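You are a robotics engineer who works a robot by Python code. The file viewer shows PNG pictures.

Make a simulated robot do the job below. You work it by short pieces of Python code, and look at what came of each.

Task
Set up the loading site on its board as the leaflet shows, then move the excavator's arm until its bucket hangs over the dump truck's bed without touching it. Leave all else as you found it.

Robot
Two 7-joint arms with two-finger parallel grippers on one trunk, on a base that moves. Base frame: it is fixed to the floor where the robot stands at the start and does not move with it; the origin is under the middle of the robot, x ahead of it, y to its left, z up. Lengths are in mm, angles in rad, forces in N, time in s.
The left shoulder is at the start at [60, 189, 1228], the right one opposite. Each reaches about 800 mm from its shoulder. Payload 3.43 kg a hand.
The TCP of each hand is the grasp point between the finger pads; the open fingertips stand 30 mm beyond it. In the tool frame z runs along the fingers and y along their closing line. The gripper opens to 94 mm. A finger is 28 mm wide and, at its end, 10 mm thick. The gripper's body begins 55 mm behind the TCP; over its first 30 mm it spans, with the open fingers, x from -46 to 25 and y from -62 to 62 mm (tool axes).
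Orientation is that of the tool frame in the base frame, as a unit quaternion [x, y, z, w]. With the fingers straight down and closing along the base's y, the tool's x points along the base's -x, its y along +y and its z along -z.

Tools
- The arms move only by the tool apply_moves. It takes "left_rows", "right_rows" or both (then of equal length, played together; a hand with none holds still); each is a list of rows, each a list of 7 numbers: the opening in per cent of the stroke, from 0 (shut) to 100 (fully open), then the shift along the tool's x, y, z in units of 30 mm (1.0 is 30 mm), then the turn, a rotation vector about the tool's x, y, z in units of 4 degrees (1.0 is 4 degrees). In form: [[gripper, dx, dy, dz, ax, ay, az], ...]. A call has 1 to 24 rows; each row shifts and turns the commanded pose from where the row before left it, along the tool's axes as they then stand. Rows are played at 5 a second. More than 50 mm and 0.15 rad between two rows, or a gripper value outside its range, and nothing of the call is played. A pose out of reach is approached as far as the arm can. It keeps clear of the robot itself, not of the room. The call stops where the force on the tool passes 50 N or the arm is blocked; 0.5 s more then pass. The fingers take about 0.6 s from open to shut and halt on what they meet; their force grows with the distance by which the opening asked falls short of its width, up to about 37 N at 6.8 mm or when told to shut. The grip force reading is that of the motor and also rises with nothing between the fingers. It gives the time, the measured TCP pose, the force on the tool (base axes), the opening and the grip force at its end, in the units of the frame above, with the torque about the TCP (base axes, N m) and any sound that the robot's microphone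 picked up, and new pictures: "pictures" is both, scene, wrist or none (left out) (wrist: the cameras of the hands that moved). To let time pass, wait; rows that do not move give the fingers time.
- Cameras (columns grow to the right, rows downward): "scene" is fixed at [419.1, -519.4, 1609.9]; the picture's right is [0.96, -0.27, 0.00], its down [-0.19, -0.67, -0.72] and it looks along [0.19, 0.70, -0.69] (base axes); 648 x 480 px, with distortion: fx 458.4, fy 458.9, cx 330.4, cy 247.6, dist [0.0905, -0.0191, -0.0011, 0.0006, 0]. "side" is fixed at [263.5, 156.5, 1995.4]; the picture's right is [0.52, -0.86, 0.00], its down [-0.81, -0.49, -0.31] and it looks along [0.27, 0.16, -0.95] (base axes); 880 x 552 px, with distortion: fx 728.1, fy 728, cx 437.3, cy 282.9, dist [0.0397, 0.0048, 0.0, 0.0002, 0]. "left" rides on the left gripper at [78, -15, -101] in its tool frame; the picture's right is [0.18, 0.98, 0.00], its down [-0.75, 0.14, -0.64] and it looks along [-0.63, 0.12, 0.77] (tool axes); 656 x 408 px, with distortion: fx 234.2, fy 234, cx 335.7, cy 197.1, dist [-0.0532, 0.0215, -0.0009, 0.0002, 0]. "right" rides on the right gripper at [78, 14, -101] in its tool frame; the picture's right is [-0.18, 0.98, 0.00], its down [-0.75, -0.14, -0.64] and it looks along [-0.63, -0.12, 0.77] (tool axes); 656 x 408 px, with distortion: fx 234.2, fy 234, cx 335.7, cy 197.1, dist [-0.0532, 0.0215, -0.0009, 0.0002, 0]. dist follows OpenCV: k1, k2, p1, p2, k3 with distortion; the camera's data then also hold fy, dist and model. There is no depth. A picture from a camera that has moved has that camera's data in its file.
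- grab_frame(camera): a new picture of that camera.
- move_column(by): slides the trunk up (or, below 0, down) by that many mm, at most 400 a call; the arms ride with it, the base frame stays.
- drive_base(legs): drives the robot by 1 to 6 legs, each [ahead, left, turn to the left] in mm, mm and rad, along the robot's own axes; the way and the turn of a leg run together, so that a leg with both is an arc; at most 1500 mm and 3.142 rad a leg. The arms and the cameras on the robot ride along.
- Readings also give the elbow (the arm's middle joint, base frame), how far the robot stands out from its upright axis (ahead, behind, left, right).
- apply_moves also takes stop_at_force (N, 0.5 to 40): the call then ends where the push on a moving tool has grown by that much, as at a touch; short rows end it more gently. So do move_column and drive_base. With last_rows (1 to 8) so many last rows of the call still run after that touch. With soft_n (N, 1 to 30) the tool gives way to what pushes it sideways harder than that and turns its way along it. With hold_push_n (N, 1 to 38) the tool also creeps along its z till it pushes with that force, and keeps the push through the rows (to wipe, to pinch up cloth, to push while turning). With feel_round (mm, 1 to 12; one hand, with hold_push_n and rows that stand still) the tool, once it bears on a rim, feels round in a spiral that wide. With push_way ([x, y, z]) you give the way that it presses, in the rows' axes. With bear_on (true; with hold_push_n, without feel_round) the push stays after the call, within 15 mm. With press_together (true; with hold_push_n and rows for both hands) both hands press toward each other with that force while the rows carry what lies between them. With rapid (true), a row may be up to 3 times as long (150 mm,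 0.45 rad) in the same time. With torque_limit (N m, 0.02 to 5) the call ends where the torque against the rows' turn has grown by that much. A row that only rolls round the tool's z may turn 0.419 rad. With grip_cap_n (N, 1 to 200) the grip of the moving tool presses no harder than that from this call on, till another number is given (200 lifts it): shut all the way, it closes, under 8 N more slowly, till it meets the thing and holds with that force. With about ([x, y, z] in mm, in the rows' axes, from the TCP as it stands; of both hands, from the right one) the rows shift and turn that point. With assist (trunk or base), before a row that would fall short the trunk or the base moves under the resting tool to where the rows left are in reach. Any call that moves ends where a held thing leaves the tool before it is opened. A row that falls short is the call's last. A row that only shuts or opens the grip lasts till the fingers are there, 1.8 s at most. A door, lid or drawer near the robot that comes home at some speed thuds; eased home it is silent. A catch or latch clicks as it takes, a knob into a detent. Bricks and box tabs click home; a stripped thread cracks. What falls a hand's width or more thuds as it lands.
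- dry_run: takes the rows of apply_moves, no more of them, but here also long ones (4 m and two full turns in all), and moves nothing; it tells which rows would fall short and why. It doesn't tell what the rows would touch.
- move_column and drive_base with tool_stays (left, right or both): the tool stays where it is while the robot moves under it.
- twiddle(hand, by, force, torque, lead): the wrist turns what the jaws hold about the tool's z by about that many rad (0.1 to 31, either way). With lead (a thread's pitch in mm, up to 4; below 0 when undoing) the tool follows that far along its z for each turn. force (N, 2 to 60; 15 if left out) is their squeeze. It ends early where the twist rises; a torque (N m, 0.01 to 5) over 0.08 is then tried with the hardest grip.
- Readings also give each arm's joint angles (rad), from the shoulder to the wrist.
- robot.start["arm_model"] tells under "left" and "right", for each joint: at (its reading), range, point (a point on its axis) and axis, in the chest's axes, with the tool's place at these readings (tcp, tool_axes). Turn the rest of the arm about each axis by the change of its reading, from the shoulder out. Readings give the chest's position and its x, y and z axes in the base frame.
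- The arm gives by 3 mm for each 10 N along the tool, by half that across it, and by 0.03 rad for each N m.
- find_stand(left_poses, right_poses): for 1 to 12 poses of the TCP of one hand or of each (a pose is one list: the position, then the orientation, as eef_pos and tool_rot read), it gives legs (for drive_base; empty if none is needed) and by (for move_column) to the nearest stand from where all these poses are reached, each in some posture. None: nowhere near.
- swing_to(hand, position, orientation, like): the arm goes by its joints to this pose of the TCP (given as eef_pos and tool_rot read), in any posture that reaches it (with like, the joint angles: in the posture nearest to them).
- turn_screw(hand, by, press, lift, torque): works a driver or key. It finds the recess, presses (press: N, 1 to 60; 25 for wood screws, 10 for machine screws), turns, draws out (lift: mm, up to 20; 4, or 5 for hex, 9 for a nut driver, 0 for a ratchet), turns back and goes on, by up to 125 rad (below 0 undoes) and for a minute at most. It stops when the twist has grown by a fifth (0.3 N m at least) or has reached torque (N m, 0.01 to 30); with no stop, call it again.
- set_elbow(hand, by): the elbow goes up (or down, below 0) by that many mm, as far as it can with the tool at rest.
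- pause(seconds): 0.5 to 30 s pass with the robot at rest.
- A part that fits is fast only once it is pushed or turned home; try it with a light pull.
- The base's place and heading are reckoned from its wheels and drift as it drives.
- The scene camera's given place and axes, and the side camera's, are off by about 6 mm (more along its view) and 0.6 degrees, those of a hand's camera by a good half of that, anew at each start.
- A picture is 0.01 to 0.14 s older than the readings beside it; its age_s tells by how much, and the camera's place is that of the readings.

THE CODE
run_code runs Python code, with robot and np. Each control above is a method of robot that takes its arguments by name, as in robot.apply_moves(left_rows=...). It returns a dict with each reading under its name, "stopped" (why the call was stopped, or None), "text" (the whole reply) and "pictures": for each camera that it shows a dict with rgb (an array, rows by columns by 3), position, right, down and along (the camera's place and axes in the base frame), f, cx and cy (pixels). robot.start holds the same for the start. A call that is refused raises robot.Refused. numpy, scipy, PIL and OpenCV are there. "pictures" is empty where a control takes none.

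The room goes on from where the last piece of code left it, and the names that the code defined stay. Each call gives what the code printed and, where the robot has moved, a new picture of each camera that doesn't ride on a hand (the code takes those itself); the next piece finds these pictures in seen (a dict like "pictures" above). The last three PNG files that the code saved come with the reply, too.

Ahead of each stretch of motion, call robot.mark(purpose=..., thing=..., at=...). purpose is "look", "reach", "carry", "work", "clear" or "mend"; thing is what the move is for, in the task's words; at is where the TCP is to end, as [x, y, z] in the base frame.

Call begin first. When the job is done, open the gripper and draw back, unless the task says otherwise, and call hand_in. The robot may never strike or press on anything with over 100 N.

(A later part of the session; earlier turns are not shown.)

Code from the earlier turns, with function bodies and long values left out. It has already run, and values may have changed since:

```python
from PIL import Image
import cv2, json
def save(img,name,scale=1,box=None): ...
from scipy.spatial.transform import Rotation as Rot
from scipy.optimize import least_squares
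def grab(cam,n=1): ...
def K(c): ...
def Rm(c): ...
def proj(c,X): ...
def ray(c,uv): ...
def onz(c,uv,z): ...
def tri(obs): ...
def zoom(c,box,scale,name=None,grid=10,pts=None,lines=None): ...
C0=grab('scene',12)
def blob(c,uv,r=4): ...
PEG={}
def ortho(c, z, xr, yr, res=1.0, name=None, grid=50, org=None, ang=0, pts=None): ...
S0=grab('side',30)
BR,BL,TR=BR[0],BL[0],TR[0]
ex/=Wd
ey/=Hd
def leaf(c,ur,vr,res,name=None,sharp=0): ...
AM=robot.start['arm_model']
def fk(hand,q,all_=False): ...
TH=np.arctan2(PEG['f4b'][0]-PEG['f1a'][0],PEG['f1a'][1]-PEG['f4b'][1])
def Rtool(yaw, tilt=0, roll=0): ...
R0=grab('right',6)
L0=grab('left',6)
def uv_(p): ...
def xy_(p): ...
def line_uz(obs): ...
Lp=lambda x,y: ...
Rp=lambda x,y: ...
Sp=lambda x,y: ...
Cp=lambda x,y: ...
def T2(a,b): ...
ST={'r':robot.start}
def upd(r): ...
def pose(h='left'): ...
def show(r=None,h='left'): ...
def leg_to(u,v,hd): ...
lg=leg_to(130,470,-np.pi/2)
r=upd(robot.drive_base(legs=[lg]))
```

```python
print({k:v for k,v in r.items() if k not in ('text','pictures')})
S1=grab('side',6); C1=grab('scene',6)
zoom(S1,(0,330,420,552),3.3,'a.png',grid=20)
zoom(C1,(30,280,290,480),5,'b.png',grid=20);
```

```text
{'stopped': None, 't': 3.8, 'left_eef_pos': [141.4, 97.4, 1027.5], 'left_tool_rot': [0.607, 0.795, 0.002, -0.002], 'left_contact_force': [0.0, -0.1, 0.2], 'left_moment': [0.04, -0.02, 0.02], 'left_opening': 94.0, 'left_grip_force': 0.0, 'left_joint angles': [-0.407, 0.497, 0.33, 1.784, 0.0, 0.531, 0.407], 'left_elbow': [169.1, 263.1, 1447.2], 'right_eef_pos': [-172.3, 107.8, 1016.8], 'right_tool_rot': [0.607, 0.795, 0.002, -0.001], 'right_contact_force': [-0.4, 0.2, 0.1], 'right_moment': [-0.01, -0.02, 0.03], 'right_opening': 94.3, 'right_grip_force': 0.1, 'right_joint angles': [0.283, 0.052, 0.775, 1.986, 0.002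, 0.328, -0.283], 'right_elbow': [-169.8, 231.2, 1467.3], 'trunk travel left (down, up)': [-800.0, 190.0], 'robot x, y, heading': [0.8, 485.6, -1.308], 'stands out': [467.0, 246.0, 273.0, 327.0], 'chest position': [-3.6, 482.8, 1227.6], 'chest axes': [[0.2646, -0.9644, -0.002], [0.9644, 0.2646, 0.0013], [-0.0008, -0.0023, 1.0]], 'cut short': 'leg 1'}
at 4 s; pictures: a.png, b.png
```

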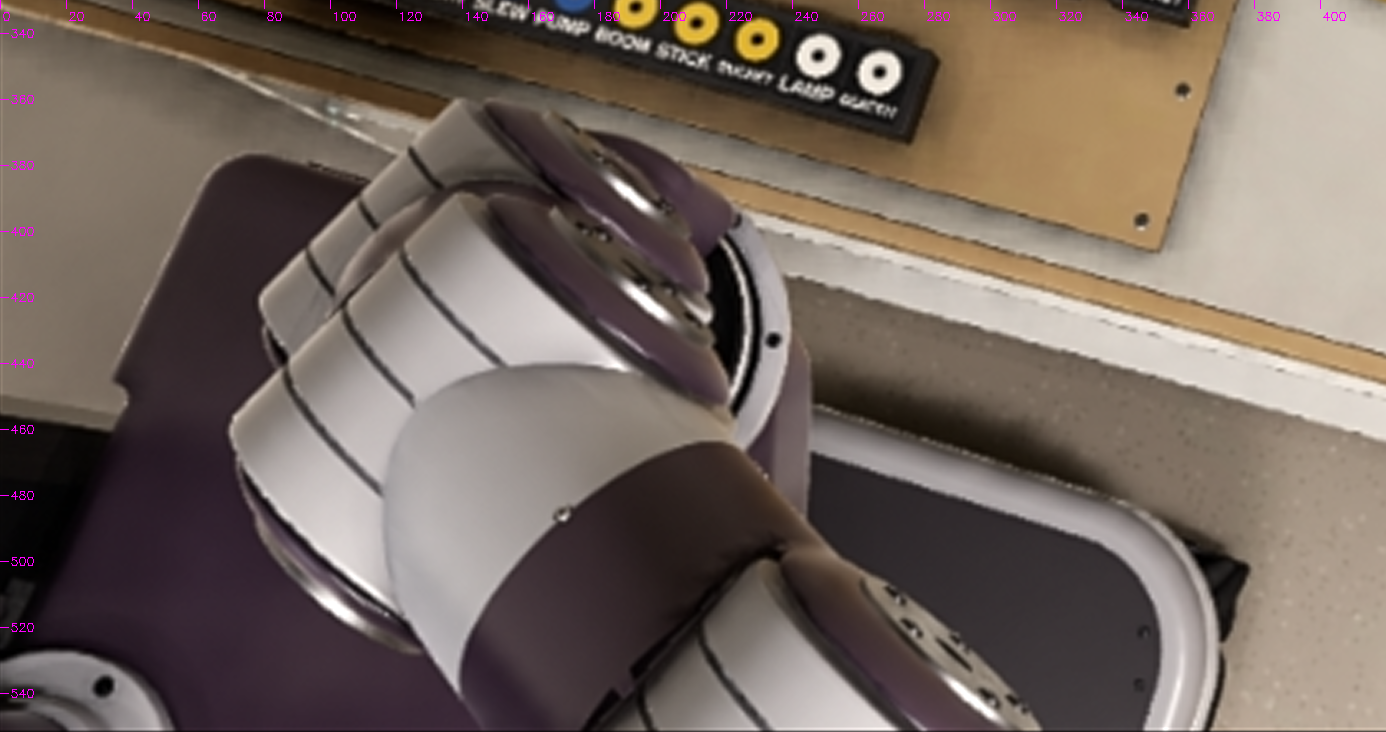

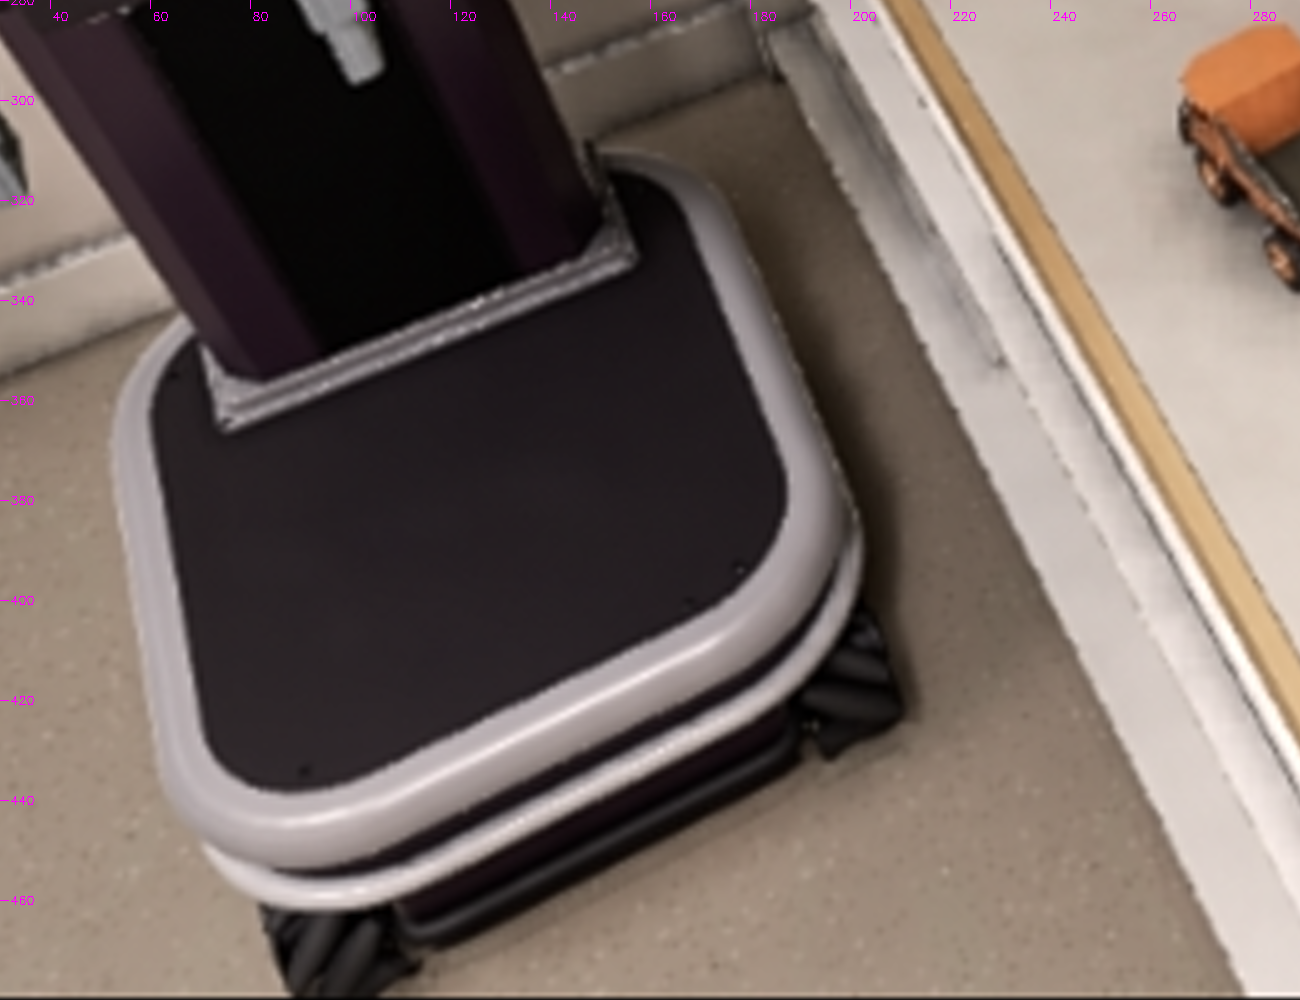

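```python
Sq=lambda x,y:(x/3.3,330+y/3.3); Cq=lambda x,y:(30+x/5,280+y/5)
for z in (100,200,250,300):
    print(z,'side L',[uv_(onz(S1,Sq(*p),z)).round() for p in [(820,405),(1100,492),(1248,568)]],'scene L',[uv_(onz(C1,Cq(*p),z)).round() for p in [(735,225),(852,500),(903,712)]],'scene R',[uv_(onz(C1,Cq(*p),z)).round() for p in [(110,450),(160,780)]])
print('screw',uv_(tri([(S1,Sq(1143,632)),(C1,Cq(738,570))])[0]))
print('table edge side', [uv_(onz(S0,Sp(*p),800)).round() for p in [(100,74),(700,250),(1100,354),(1440,444)]])
print('table edge scene', [uv_(onz(C0,Cp(*p),800)).round() for p in [(690,10),(1000,545),(1245,975)]])

def U2R(yaw,tilt=0,roll=0): return Rtool(TH+np.radians(yaw),np.radians(tilt),np.radians(roll))
def make_rows(wps,h='left',vmax=36.,wmax=0.11,start=None,blend=25.,ease=True,nmax=24,g0=None):
    """wps: list of (pos, Rot, grip%) in the base frame; smooth path, eased ends"""
    p0,R0_=start or pose(h)
    if g0 is None: g0=ST.get('g'+h,100)
    Ps=[p0];Rs=[R0_];Gs=[g0]
    for w in wps:
        Ps.append(np.array(w[0],float)); Rs.append(w[1] if w[1] is not None else Rs[-1]); Gs.append(w[2] if len(w)>2 and w[2] is not None else Gs[-1])
    # dense polyline in 'row time'
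    D=[];s=0;dt=0.02
    for i in range(len(Ps)-1):
        rv=(Rs[i].inv()*Rs[i+1]).as_rotvec()
        T=max(np.linalg.norm(Ps[i+1]-Ps[i])/vmax,np.linalg.norm(rv)/wmax,0.05)
        n=max(2,int(T/dt))
        f=np.arange(n)/n
        q=(Rs[i]*Rot.from_rotvec(f[:,None]*rv)).as_quat()
        D.append(np.c_[Ps[i]+f[:,None]*(Ps[i+1]-Ps[i]),q,Gs[i]+f*(Gs[i+1]-Gs[i])])
    D.append(np.r_[Ps[-1],Rs[-1].as_quat(),Gs[-1]][None]); D=np.vstack(D)
    for i in range(1,len(D)):
        if D[i,3:7]@D[i-1,3:7]<0: D[i,3:7]*=-1
    k=max(1,int(2*blend/vmax/dt)) if ease else 1
    if k>1:
        Dp=np.vstack([np.repeat(D[:1],k-1,0),D,np.repeat(D[-1:],k-1,0)])
        cs_=np.cumsum(np.vstack([np.zeros((1,8)),Dp]),0); D=(cs_[k:]-cs_[:-k])/k
    n=max(1,int(np.ceil((len(D)-1)*dt)))
    idx=np.round(np.linspace(0,len(D)-1,n+1)).astype(int)[1:]
    rows=[];p=p0;R_=R0_;path=[]
    for i in idx:
        pn=D[i,:3];Rn=Rot.from_quat(D[i,3:7])
        d=R_.inv().apply(pn-p)/30; w=np.degrees((R_.inv()*Rn).as_rotvec())/4
        rows.append([float(np.clip(D[i,7],0,100))]+[float(x) for x in d]+[float(x) for x in w]); p,R_=pn,Rn; path.append((pn,Rn))
    return rows,path
def dry(rows,h='left'):
    out=[]
    r=robot.dry_run(**{h+'_rows':rows[:24]}); return r['text']
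def go(wps,h='left',quiet=False,kw={},**k):
    rows,path=make_rows(wps,h,**k)
    for i in range(0,len(rows),24):
        r=upd(robot.apply_moves(**{h+'_rows':rows[i:i+24]},**kw))
        ST['g'+h]=rows[i:i+24][-1][0]
        if r['stopped']: break
    if not quiet: show(r,h); print('   rows',len(rows),'miss',uv_(np.array(r[h+'_eef_pos'])-path[-1][0]).round(1))
    return r
nL=np.cross(ex,ey)
Rlook=U2R(8,40)
def lookpos(eyv,exv=215,d=32):
    tip=BL+exv*ex+eyv*ey+d*nL
    return tip-Rlook.apply([0,0,30])
for e in (230,160,95): print(e,uv_(lookpos(e)).round(), uv_(lookpos(e)+Rlook.apply([78,-15,-101])).round())
w=[(xy_([420,130,1035]),U2R(-58,8)),(xy_([660,420,1040]),U2R(-12,28)),(lookpos(240),Rlook)]
rows,path=make_rows(w,vmax=44,wmax=0.13); print(len(rows)); print(dry(rows))
```

```text
100 side L [array([337., 584., 100.]), array([331., 357., 100.]), array([307., 233., 100.])] scene L [array([326., 668., 100.]), array([321., 384., 100.]), array([296., 215., 100.])] scene R [array([-112.,  710.,  100.]), array([-121.,  431.,  100.])]
200 side L [array([335., 558., 200.]), array([329., 343., 200.]), array([306., 225., 200.])] scene L [array([322., 583., 200.]), array([317., 318., 200.]), array([294., 160., 200.])] scene R [array([-88., 622., 200.]), array([-95., 362., 200.])]
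250 side L [array([334., 544., 250.]), array([328., 335., 250.]), array([306., 221., 250.])] scene L [array([320., 540., 250.]), array([315., 285., 250.]), array([293., 133., 250.])] scene R [array([-75., 578., 250.]), array([-83., 327., 250.])]
300 side L [array([333., 531., 300.]), array([327., 328., 300.]), array([306., 217., 300.])] scene L [array([318., 498., 300.]), array([313., 252., 300.]), array([292., 105., 300.])] scene R [array([-63., 534., 300.]), array([-70., 292., 300.])]
screw [242.50533884 279.11524683 245.36392054]
table edge side [array([420., 789., 800.]), array([409., 309., 800.]), array([414.,   6., 800.]), array([ 417., -241.,  800.])]
table edge scene [array([413., 397., 800.]), array([ 411., -110.,  800.]), array([ 412., -359.,  800.])]
230 [ 877.  619. 1041.] [ 755.  587. 1068.]
160 [841. 617. 980.] [ 720.  585. 1008.]
95 [809. 616. 924.] [687. 583. 951.]
23
left hand would fall short: row 11, 12, 13, 14, 15 (row 11: joint 2 at its end (1 is at the shoulder); short by 5.0 mm and 0.017 rad; another posture of the arm reaches the last pose; with assist the robot looks for a place from which the rows are in reach)
at 4 s; pictures: scene, side
```

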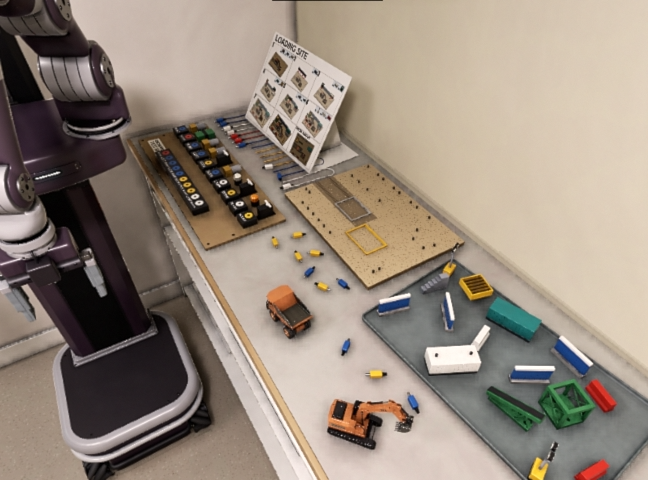

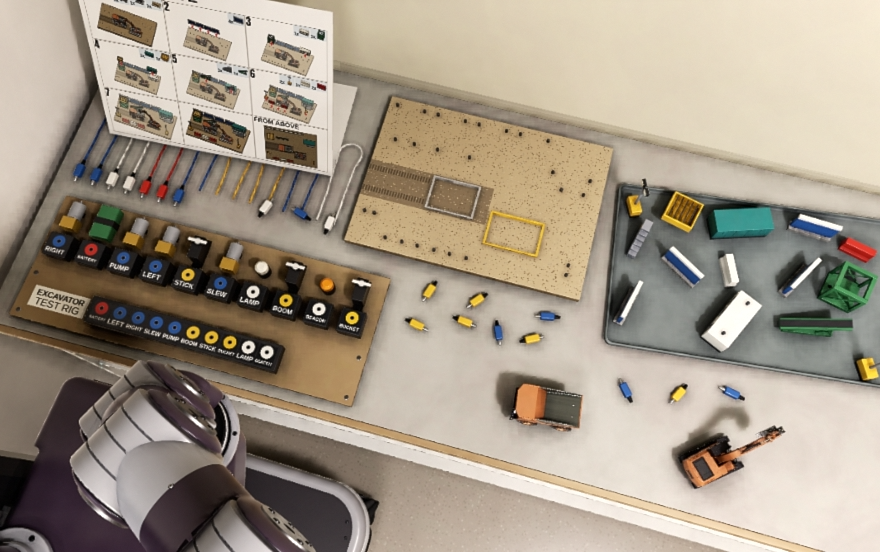

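```python
def shoulder(h='left'):
    r=ST['r']; A=np.array(r['chest axes']).T
    return np.array(r['chest position'])+A@np.array(AM[h]['point'][1])
def arc(p1,R1,n=6,g=None,start=None,dr=0,dz=0):
    """waypoints with the wrist going round the shoulder"""
    p0,R0_=start or pose(); s=shoulder()
    w0=p0-R0_.apply([0,0,205])-s; w1=p1-R1.apply([0,0,205])-s
    hd=ST['r']['robot x, y, heading'][2]
    def pol(w): return np.array([np.hypot(w[0],w[1]),(np.arctan2(w[1],w[0])-hd-0.8+np.pi)%(2*np.pi)-np.pi+hd+0.8,w[2]])
    a,b=pol(w0),pol(w1); rv=(R0_.inv()*R1).as_rotvec(); out=[]
    for i in range(1,n+1):
        f=i/n; c=a+f*(b-a)+np.array([dr,0,dz])*np.sin(np.pi*f); Rf=R0_*Rot.from_rotvec(f*rv)
        out.append((s+np.array([c[0]*np.cos(c[1]),c[0]*np.sin(c[1]),c[2]])+Rf.apply([0,0,205]),Rf,None))
    if g is not None:
        g0=ST.get('gleft',100); out=[(o[0],o[1],g0+(g-g0)*(i+1)/n) for i,o in enumerate(out)]
    return out
w=arc(lookpos(225,215,38),Rlook,10,dr=-60)
rows,path=make_rows(w,vmax=49,wmax=0.14); print(len(rows)); print(dry(rows))
for p,R_ in path[::2]+path[-3:]:
    tip=p+R_.apply([0,0,30]); print(uv_(p).round(), round((tip-BL)@nL), round((tip-BL)@ex),round((tip-BL)@ey))
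```

```text
23
every row is in reach
[ 186.   49. 1027.] 666 743 -158
[ 281.   28. 1024.] 583 771 -112
[ 379.   27. 1023.] 496 779 -63
[ 475.   44. 1022.] 410 769 -13
[ 566.   79. 1023.] 329 741 35
[ 651.  129. 1024.] 252 696 82
[ 725.  193. 1026.] 184 636 124
[ 786.  269. 1029.] 127 563 161
[ 831.  356. 1032.] 84 479 190
[ 859.  449. 1035.] 55 387 210
[ 870.  546. 1038.] 41 289 221
[ 869.  618. 1040.] 38 215 225
[ 870.  546. 1038.] 41 289 221
[ 869.  594. 1039.] 39 240 224
[ 869.  618. 1040.] 38 215 225
at 4 s; pictures: scene, side
```

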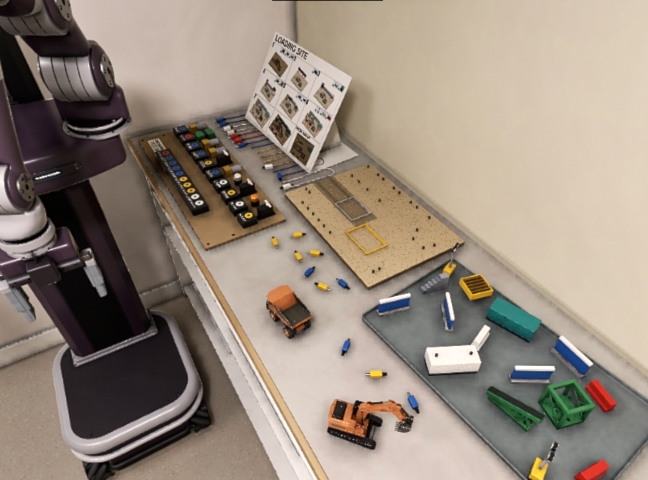

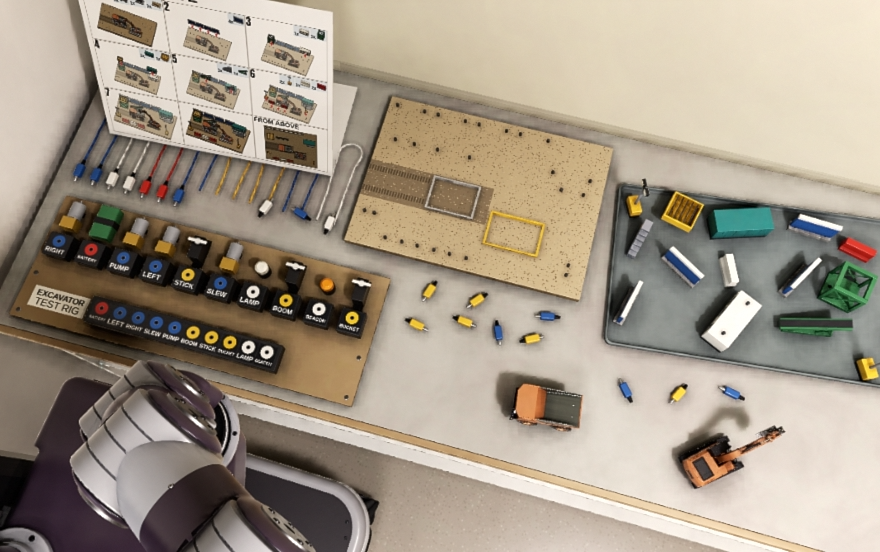

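```python
VIEWS=[]
STAND=1
def snap(tag,n=4,cam='left'):
    c=grab(cam,n); p,R_=pose(); c.update(tag=tag,tcp=p,Rt=R_,stand=STAND,open=ST['r']['left_opening'],q=ST['r']['left_joint angles'],base=ST['r']['robot x, y, heading']); VIEWS.append(c); return c
def flip(c,scale=2,rows=260,name=None,pts=None):
    o=zoom(c,(0,0,656,rows),scale,grid=0,pts=pts)[::-1,::-1].copy()
    for x in range(0,656,50): cv2.putText(o,str(x),(int(o.shape[1]-1-x*scale),o.shape[0]-4),0,0.4,(255,0,255),1)
    for y in range(50,rows,50): cv2.putText(o,str(y),(2,int(o.shape[0]-1-y*scale)),0,0.4,(255,0,255),1)
    if name: Image.fromarray(o).save(name)
    return o
robot.mark(purpose='look',thing='leaflet',at=[float(x) for x in w[-1][0]])
r=go(w[:7],vmax=46,wmax=0.14)
c=snap('over board')
flip(c,2,408,'a.png',pts=proj(c,np.array(list(PEG.values()))));
```

```text
t 8.3 stop None | tcp uvz [ 797.7  280.1 1030.7] z [ 0.495 -0.068 -0.866] y [0.354 0.926 0.13 ] | F [-0.2 -0.8  0.5] M [-0.06  0.02 -0.01] | open 94.0 gf 0.1
   q [1.292, 0.38, 0.71, 1.478, -0.96, 0.094, 0.829] base uv [134.2 466.7] hd -90.78 chest z 1227.0
    ["left joints allow a turn about the tool's z of: [5.236, -2.967]"]
   rows 17 miss [3.8 0.9 1.2]
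at 8 s; pictures: scene, side, a.png
```

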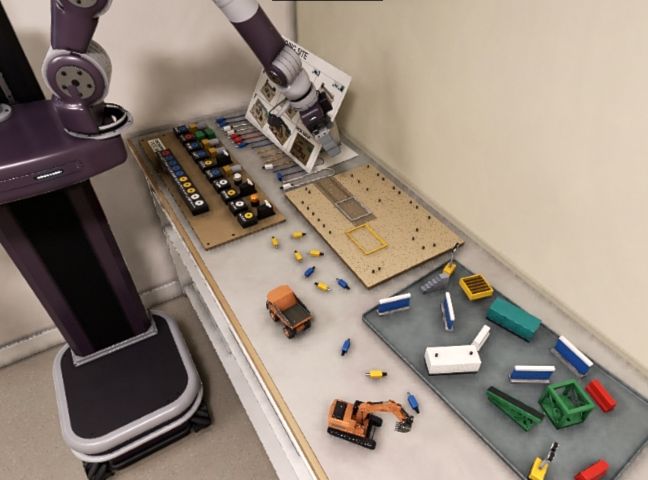

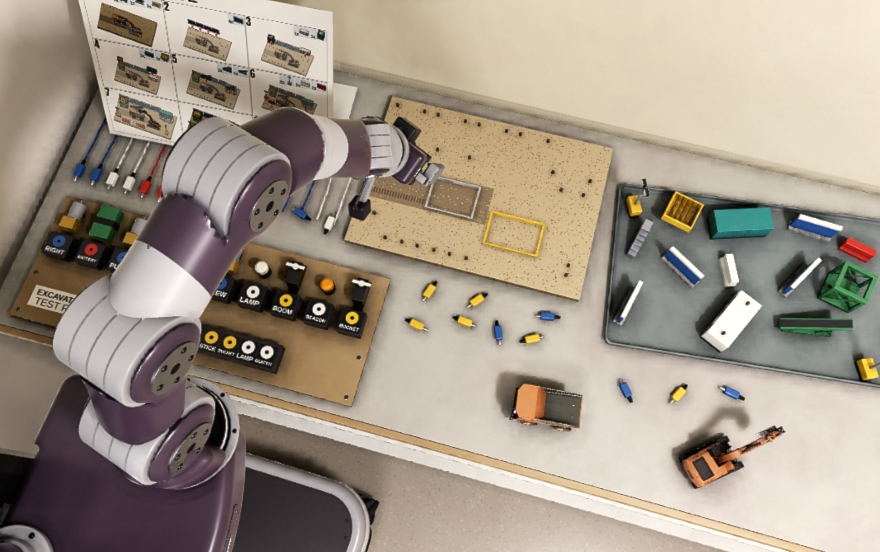

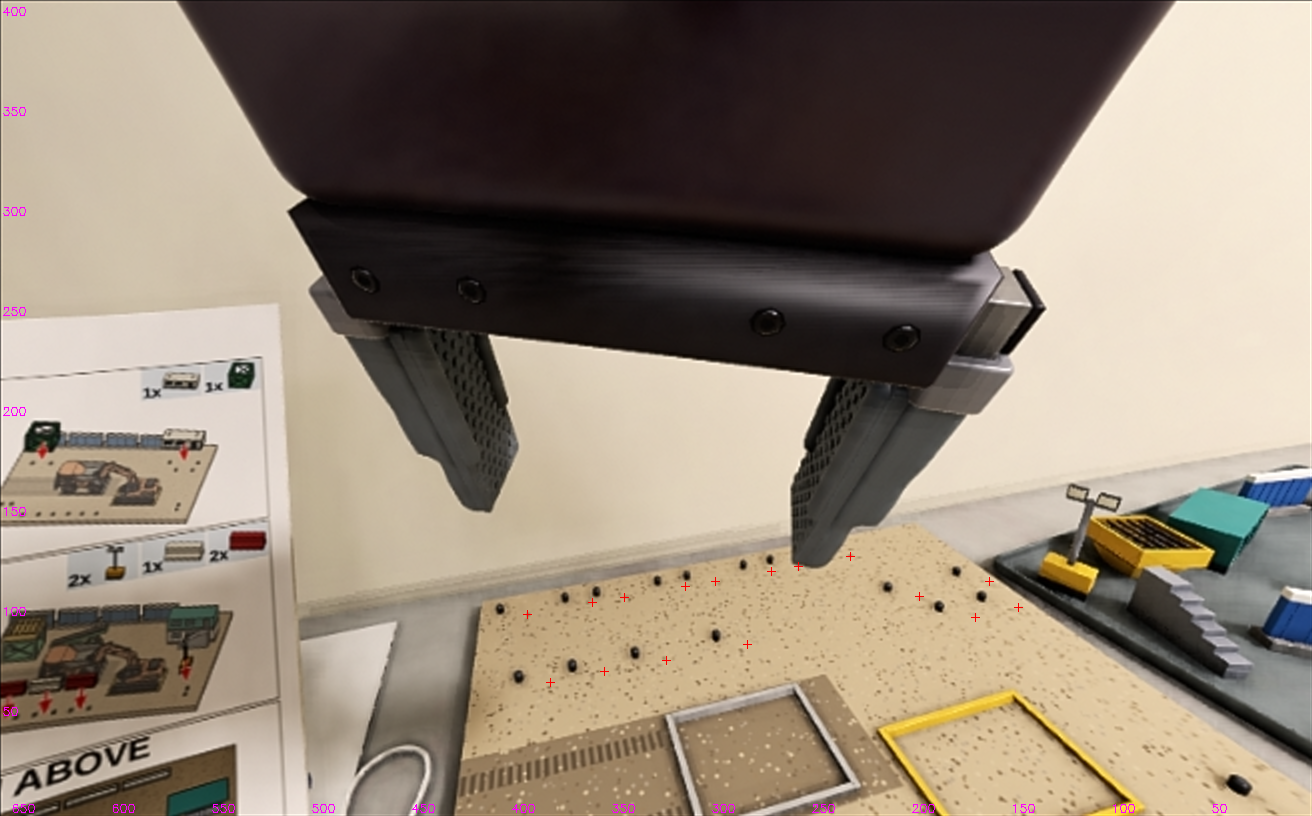

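```python
def fp(x,y,scale=2,rows=408): return np.array([(656*scale-1-x)/scale,(rows*scale-1-y)/scale])
obs={'f1a':(500,608),'f1b':(565,597),'f2a':(596,592),'f2b':(657,580),'f3a':(686,575),'f3b':(743,564),'f4a':(770,559),'tw_a':(518,676),'tw_b':(572,665),'cv_a':(635,652),'cv_b':(716,635),'of_a':(887,587),'of_b':(956,571),'st_a':(939,606),'st_b':(981,596)}
c['pegs']={k:blob(c,fp(*v),4) for k,v in obs.items()}
def w2o(X,a):   # world (xyz of the fixed cameras) -> odometry frame; a = dx,dy,dyaw,dz about the board's middle
    X=np.asarray(X,float); o=np.array([780,380,0.]); return Rot.from_euler('z',a[2]).apply(X-o)+o+np.array([a[0],a[1],a[3]])
f=lambda a:np.concatenate([proj(c,w2o(PEG[k],a))-v for k,v in c['pegs'].items()])
s=least_squares(f,[0,0,0,0]); print(s.x,uv_(s.x[:2]),np.degrees(s.x[2]),np.abs(s.fun).max()); A1=s.x
Rlook=U2R(8,40)
tgt=w2o(lookpos(225,215,36),A1)
w=arc(tgt,Rlook,4,dr=-15)
rows,path=make_rows(w,vmax=40); print(dry(rows))
for p,R_ in path:
    tip=p+R_.apply([0,0,30])-w2o(BL,A1); print(round(tip@nL),round(tip@ex),end=' | ')
```

```text
[4.61546772e+00 2.14582758e+01 2.05314761e-02 3.03887333e+00] [10.33418137 19.36400884] 1.1763669292116994 0.6266302052335959
every row is in reach
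108 558 | 94 524 | 80 490 | 69 454 | 59 417 | 51 380 | 44 342 | 38 304 | 35 266 | 33 229 | 32 214 |
at 8 s; pictures: scene, side
```

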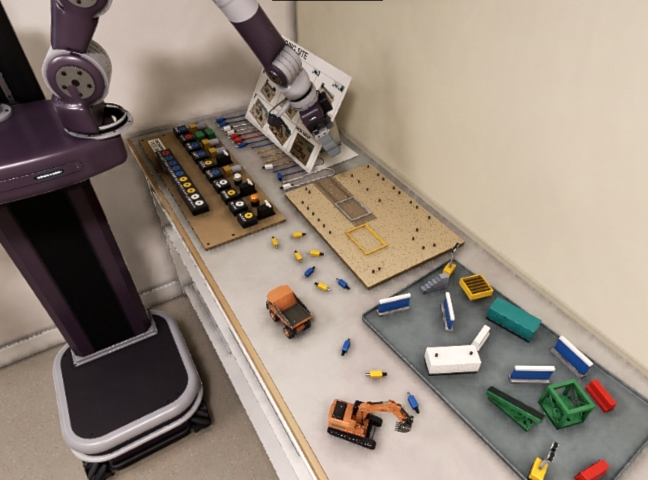

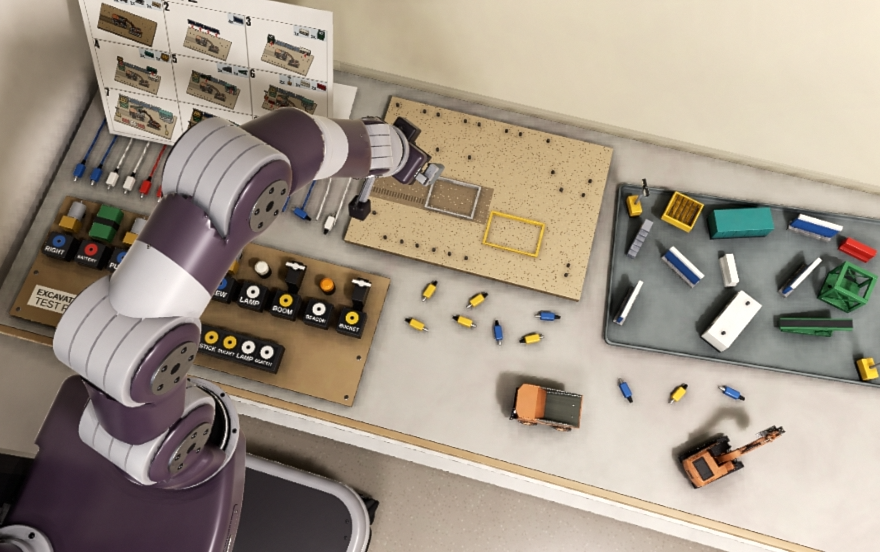

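```python
tgt=w2o(lookpos(205,215,36),A1)
robot.mark(purpose='look',thing='leaflet',at=[float(x) for x in tgt])
r=go(arc(tgt,Rlook,4,dr=-15),vmax=40)
c=snap('leaf1',8)
flip(c,2.2,260,'a.png')
def leaf2(c,ur,vr,res,name=None,sharp=0.6):
    us=np.arange(ur[0],ur[1],res); vs=np.arange(vr[1],vr[0],-res)
    V,U=np.meshgrid(vs,us,indexing='ij')
    W=w2o((BL+U[...,None]*ex+V[...,None]*ey).reshape(-1,3),A1).reshape(U.shape+(3,))
    uv=proj(c,W).astype(np.float32)
    src=c['f32']; src=src+sharp*(src-cv2.GaussianBlur(src,(0,0),0.9))
    o=np.clip(cv2.remap(src,uv[...,0],uv[...,1],cv2.INTER_LANCZOS4),0,255).astype(np.uint8)
    if name: Image.fromarray(o).save(name)
    return o
leaf2(c,(0,220),(90,300),0.17,'b.png'); leaf2(c,(195,415),(90,300),0.17,'c.png');
```

```text
t 11.0 stop None | tcp uvz [ 861.   641.3 1023.6] z [ 0.636  0.09  -0.767] y [-0.136  0.991  0.004] | F [0.3 0.3 0. ] M [-0.   -0.01  0.  ] | open 94.0 gf 0.1
   q [2.066, 0.89, 0.12, 1.511, -1.354, -0.225, 1.073] base uv [134.2 466.7] hd -90.78 chest z 1227.2
    ["left joints allow a turn about the tool's z of: [5.411, -1.92]"]
   rows 11 miss [-0.4  3.8 -0.7]
at 11 s; pictures: scene, side, a.png, b.png, c.png
```

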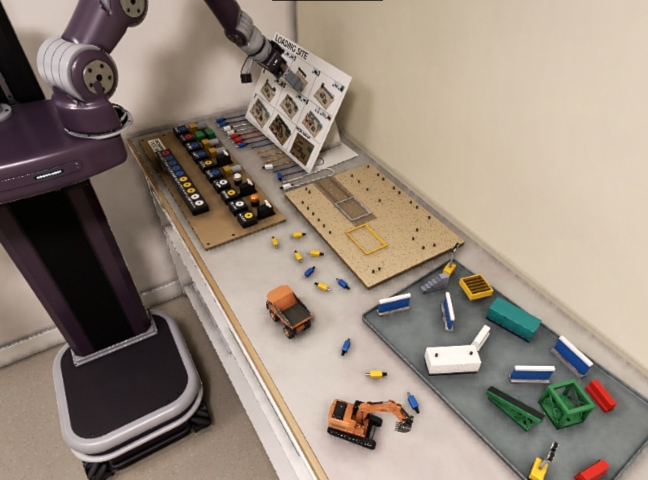

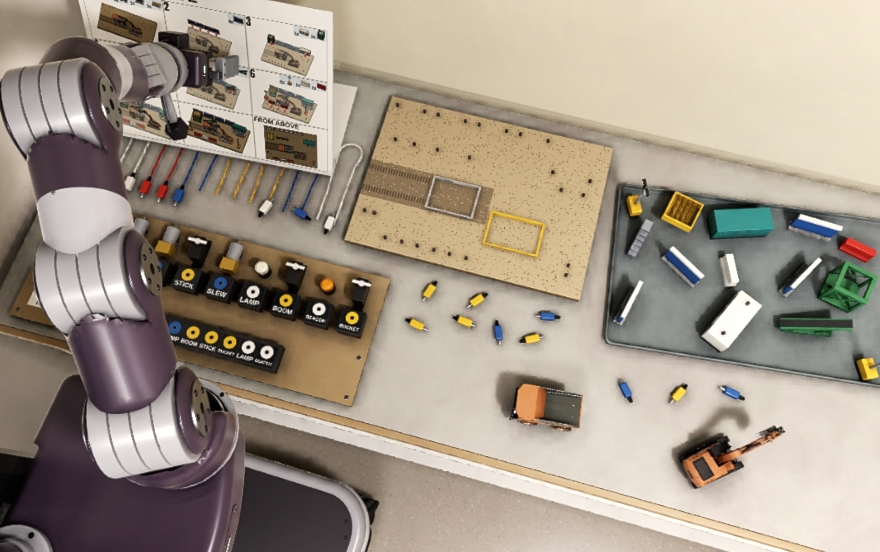

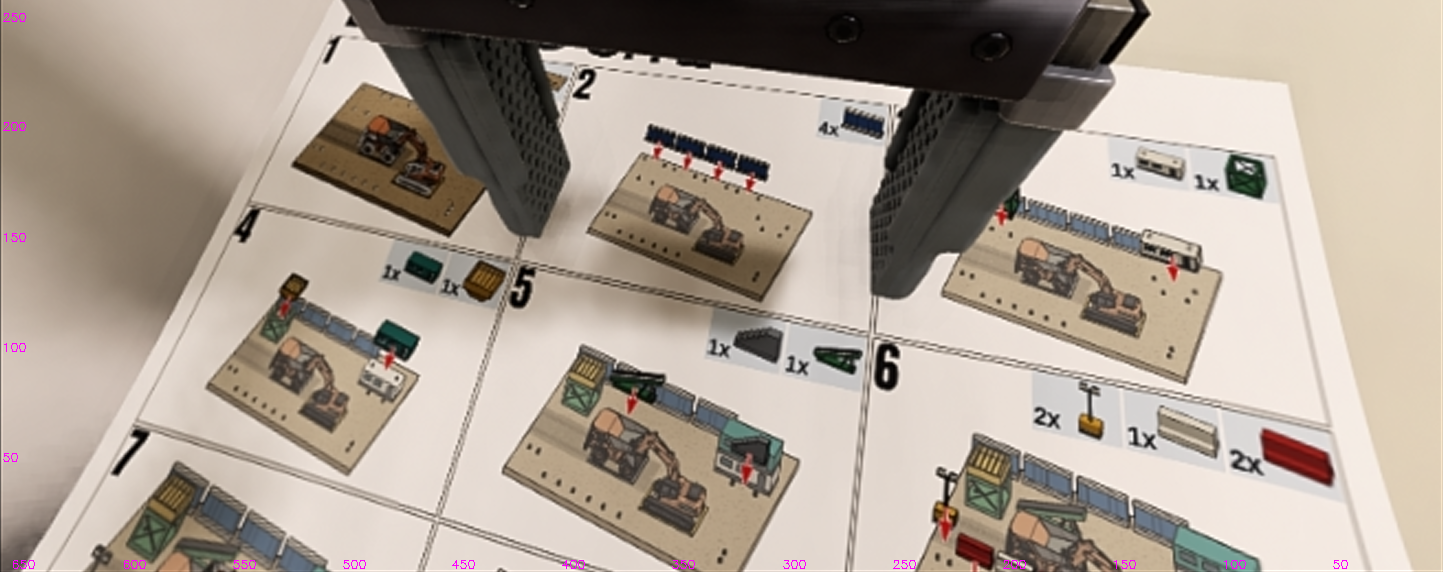

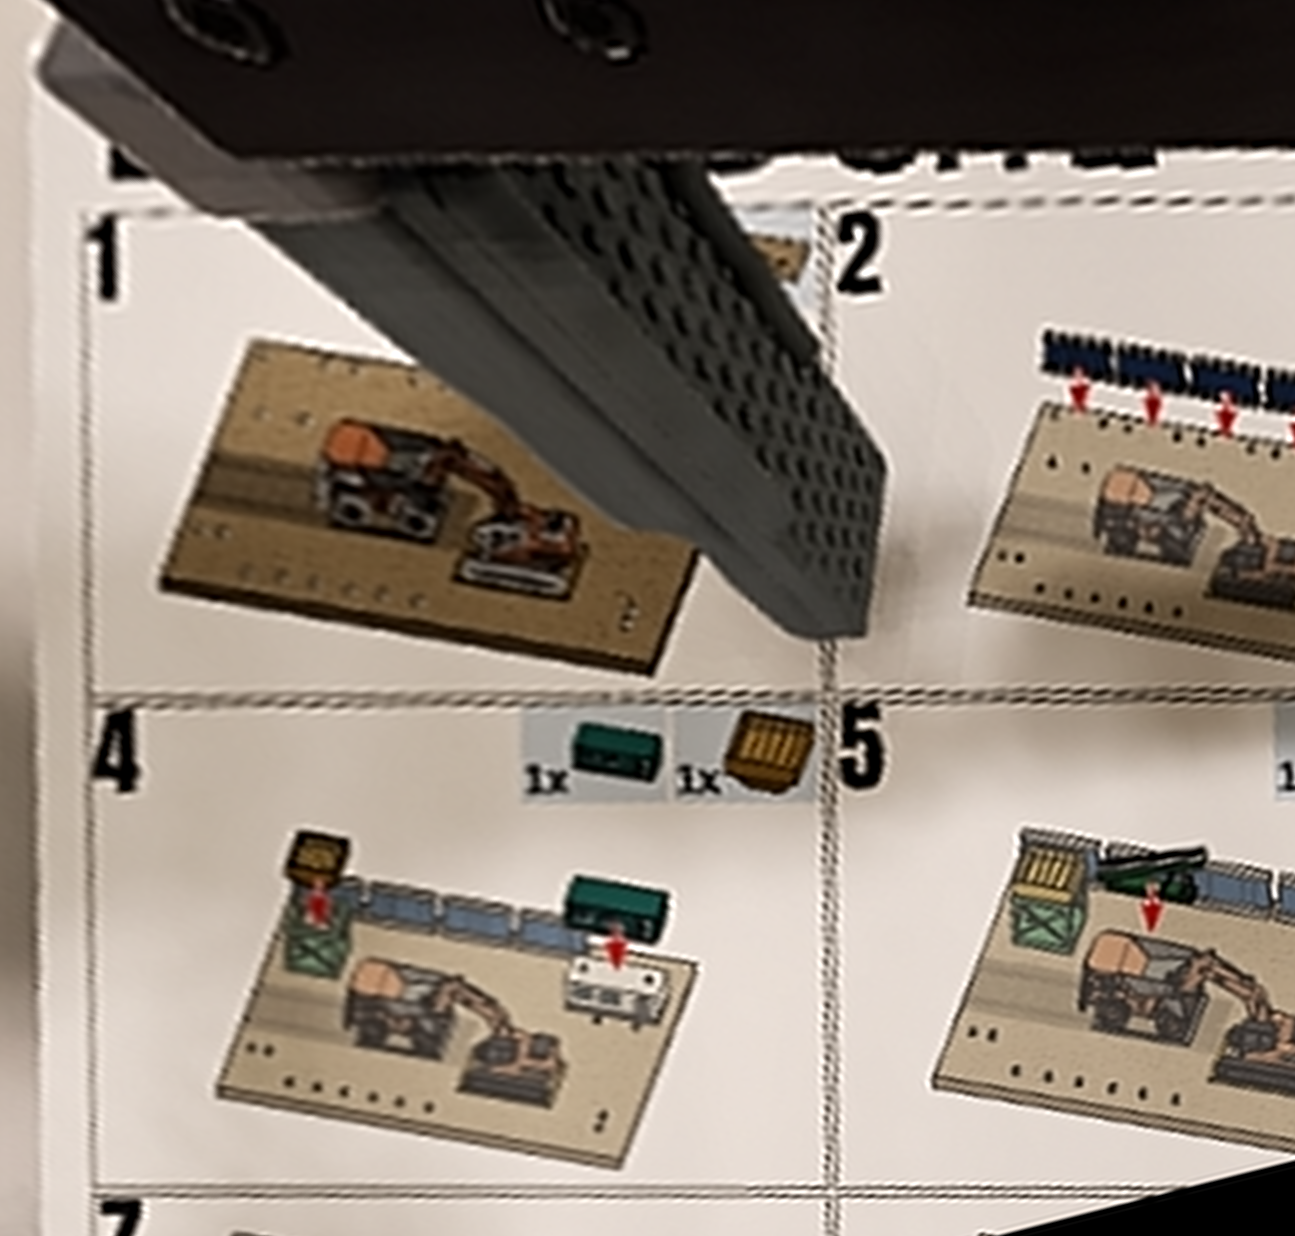

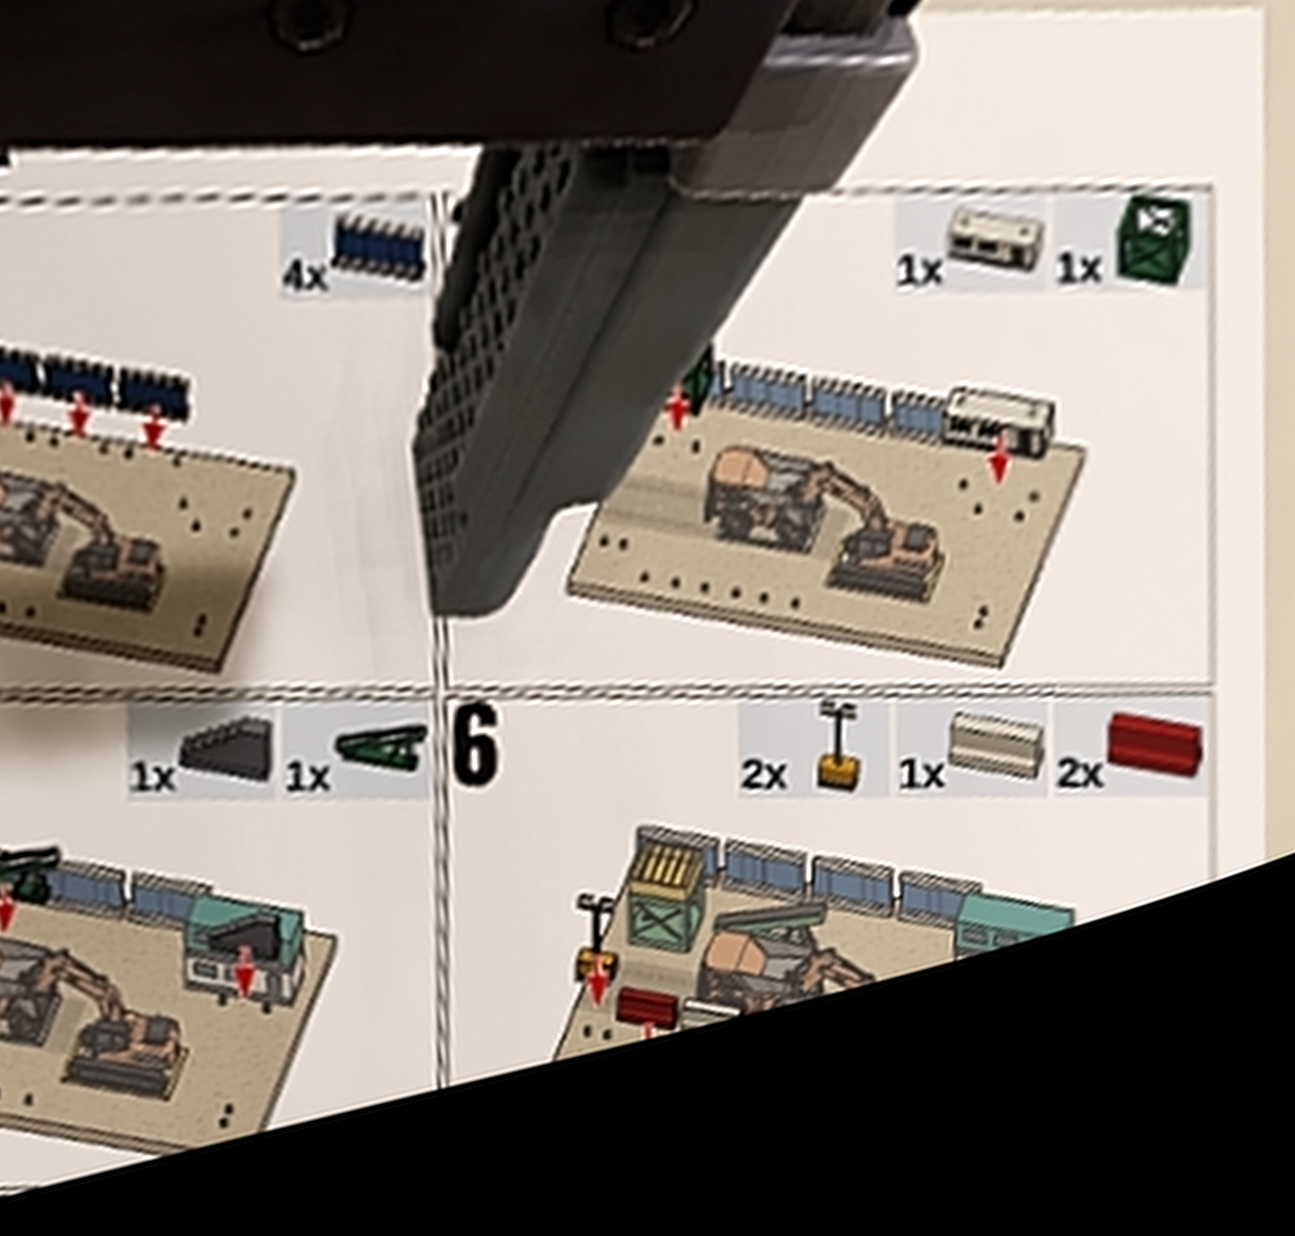

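```python
tgt=w2o(lookpos(108,222,30),A1)
rows,path=make_rows([(tgt,Rlook)],vmax=30); print(dry(rows))
robot.mark(purpose='look',thing='leaflet',at=[float(x) for x in tgt])
r=go([(tgt,Rlook)],vmax=30)
c=snap('leaf2',8)
leaf2(c,(130,415),(0,190),0.19,'a.png'); leaf2(c,(0,280),(0,110),0.18,'b.png'); leaf2(c,(140,280),(0,100),0.1,'c.png');
```

```text
every row is in reach
t 12.5 stop None | tcp uvz [819.1 626.8 937.1] z [ 0.636  0.09  -0.767] y [-0.136  0.991  0.004] | F [-0.5 -0.2  0.2] M [0. 0. 0.] | open 94.0 gf 0.0
   q [2.082, 0.815, 0.59, 1.319, -0.756, -0.337, 0.44] base uv [134.2 466.7] hd -90.78 chest z 1227.2
    ["left joints allow a turn about the tool's z of: [5.061, -2.618]"]
   rows 5 miss [ 0.7 -0.9 -0.3]
at 12 s; pictures: scene, side, a.png, b.png, c.png
```

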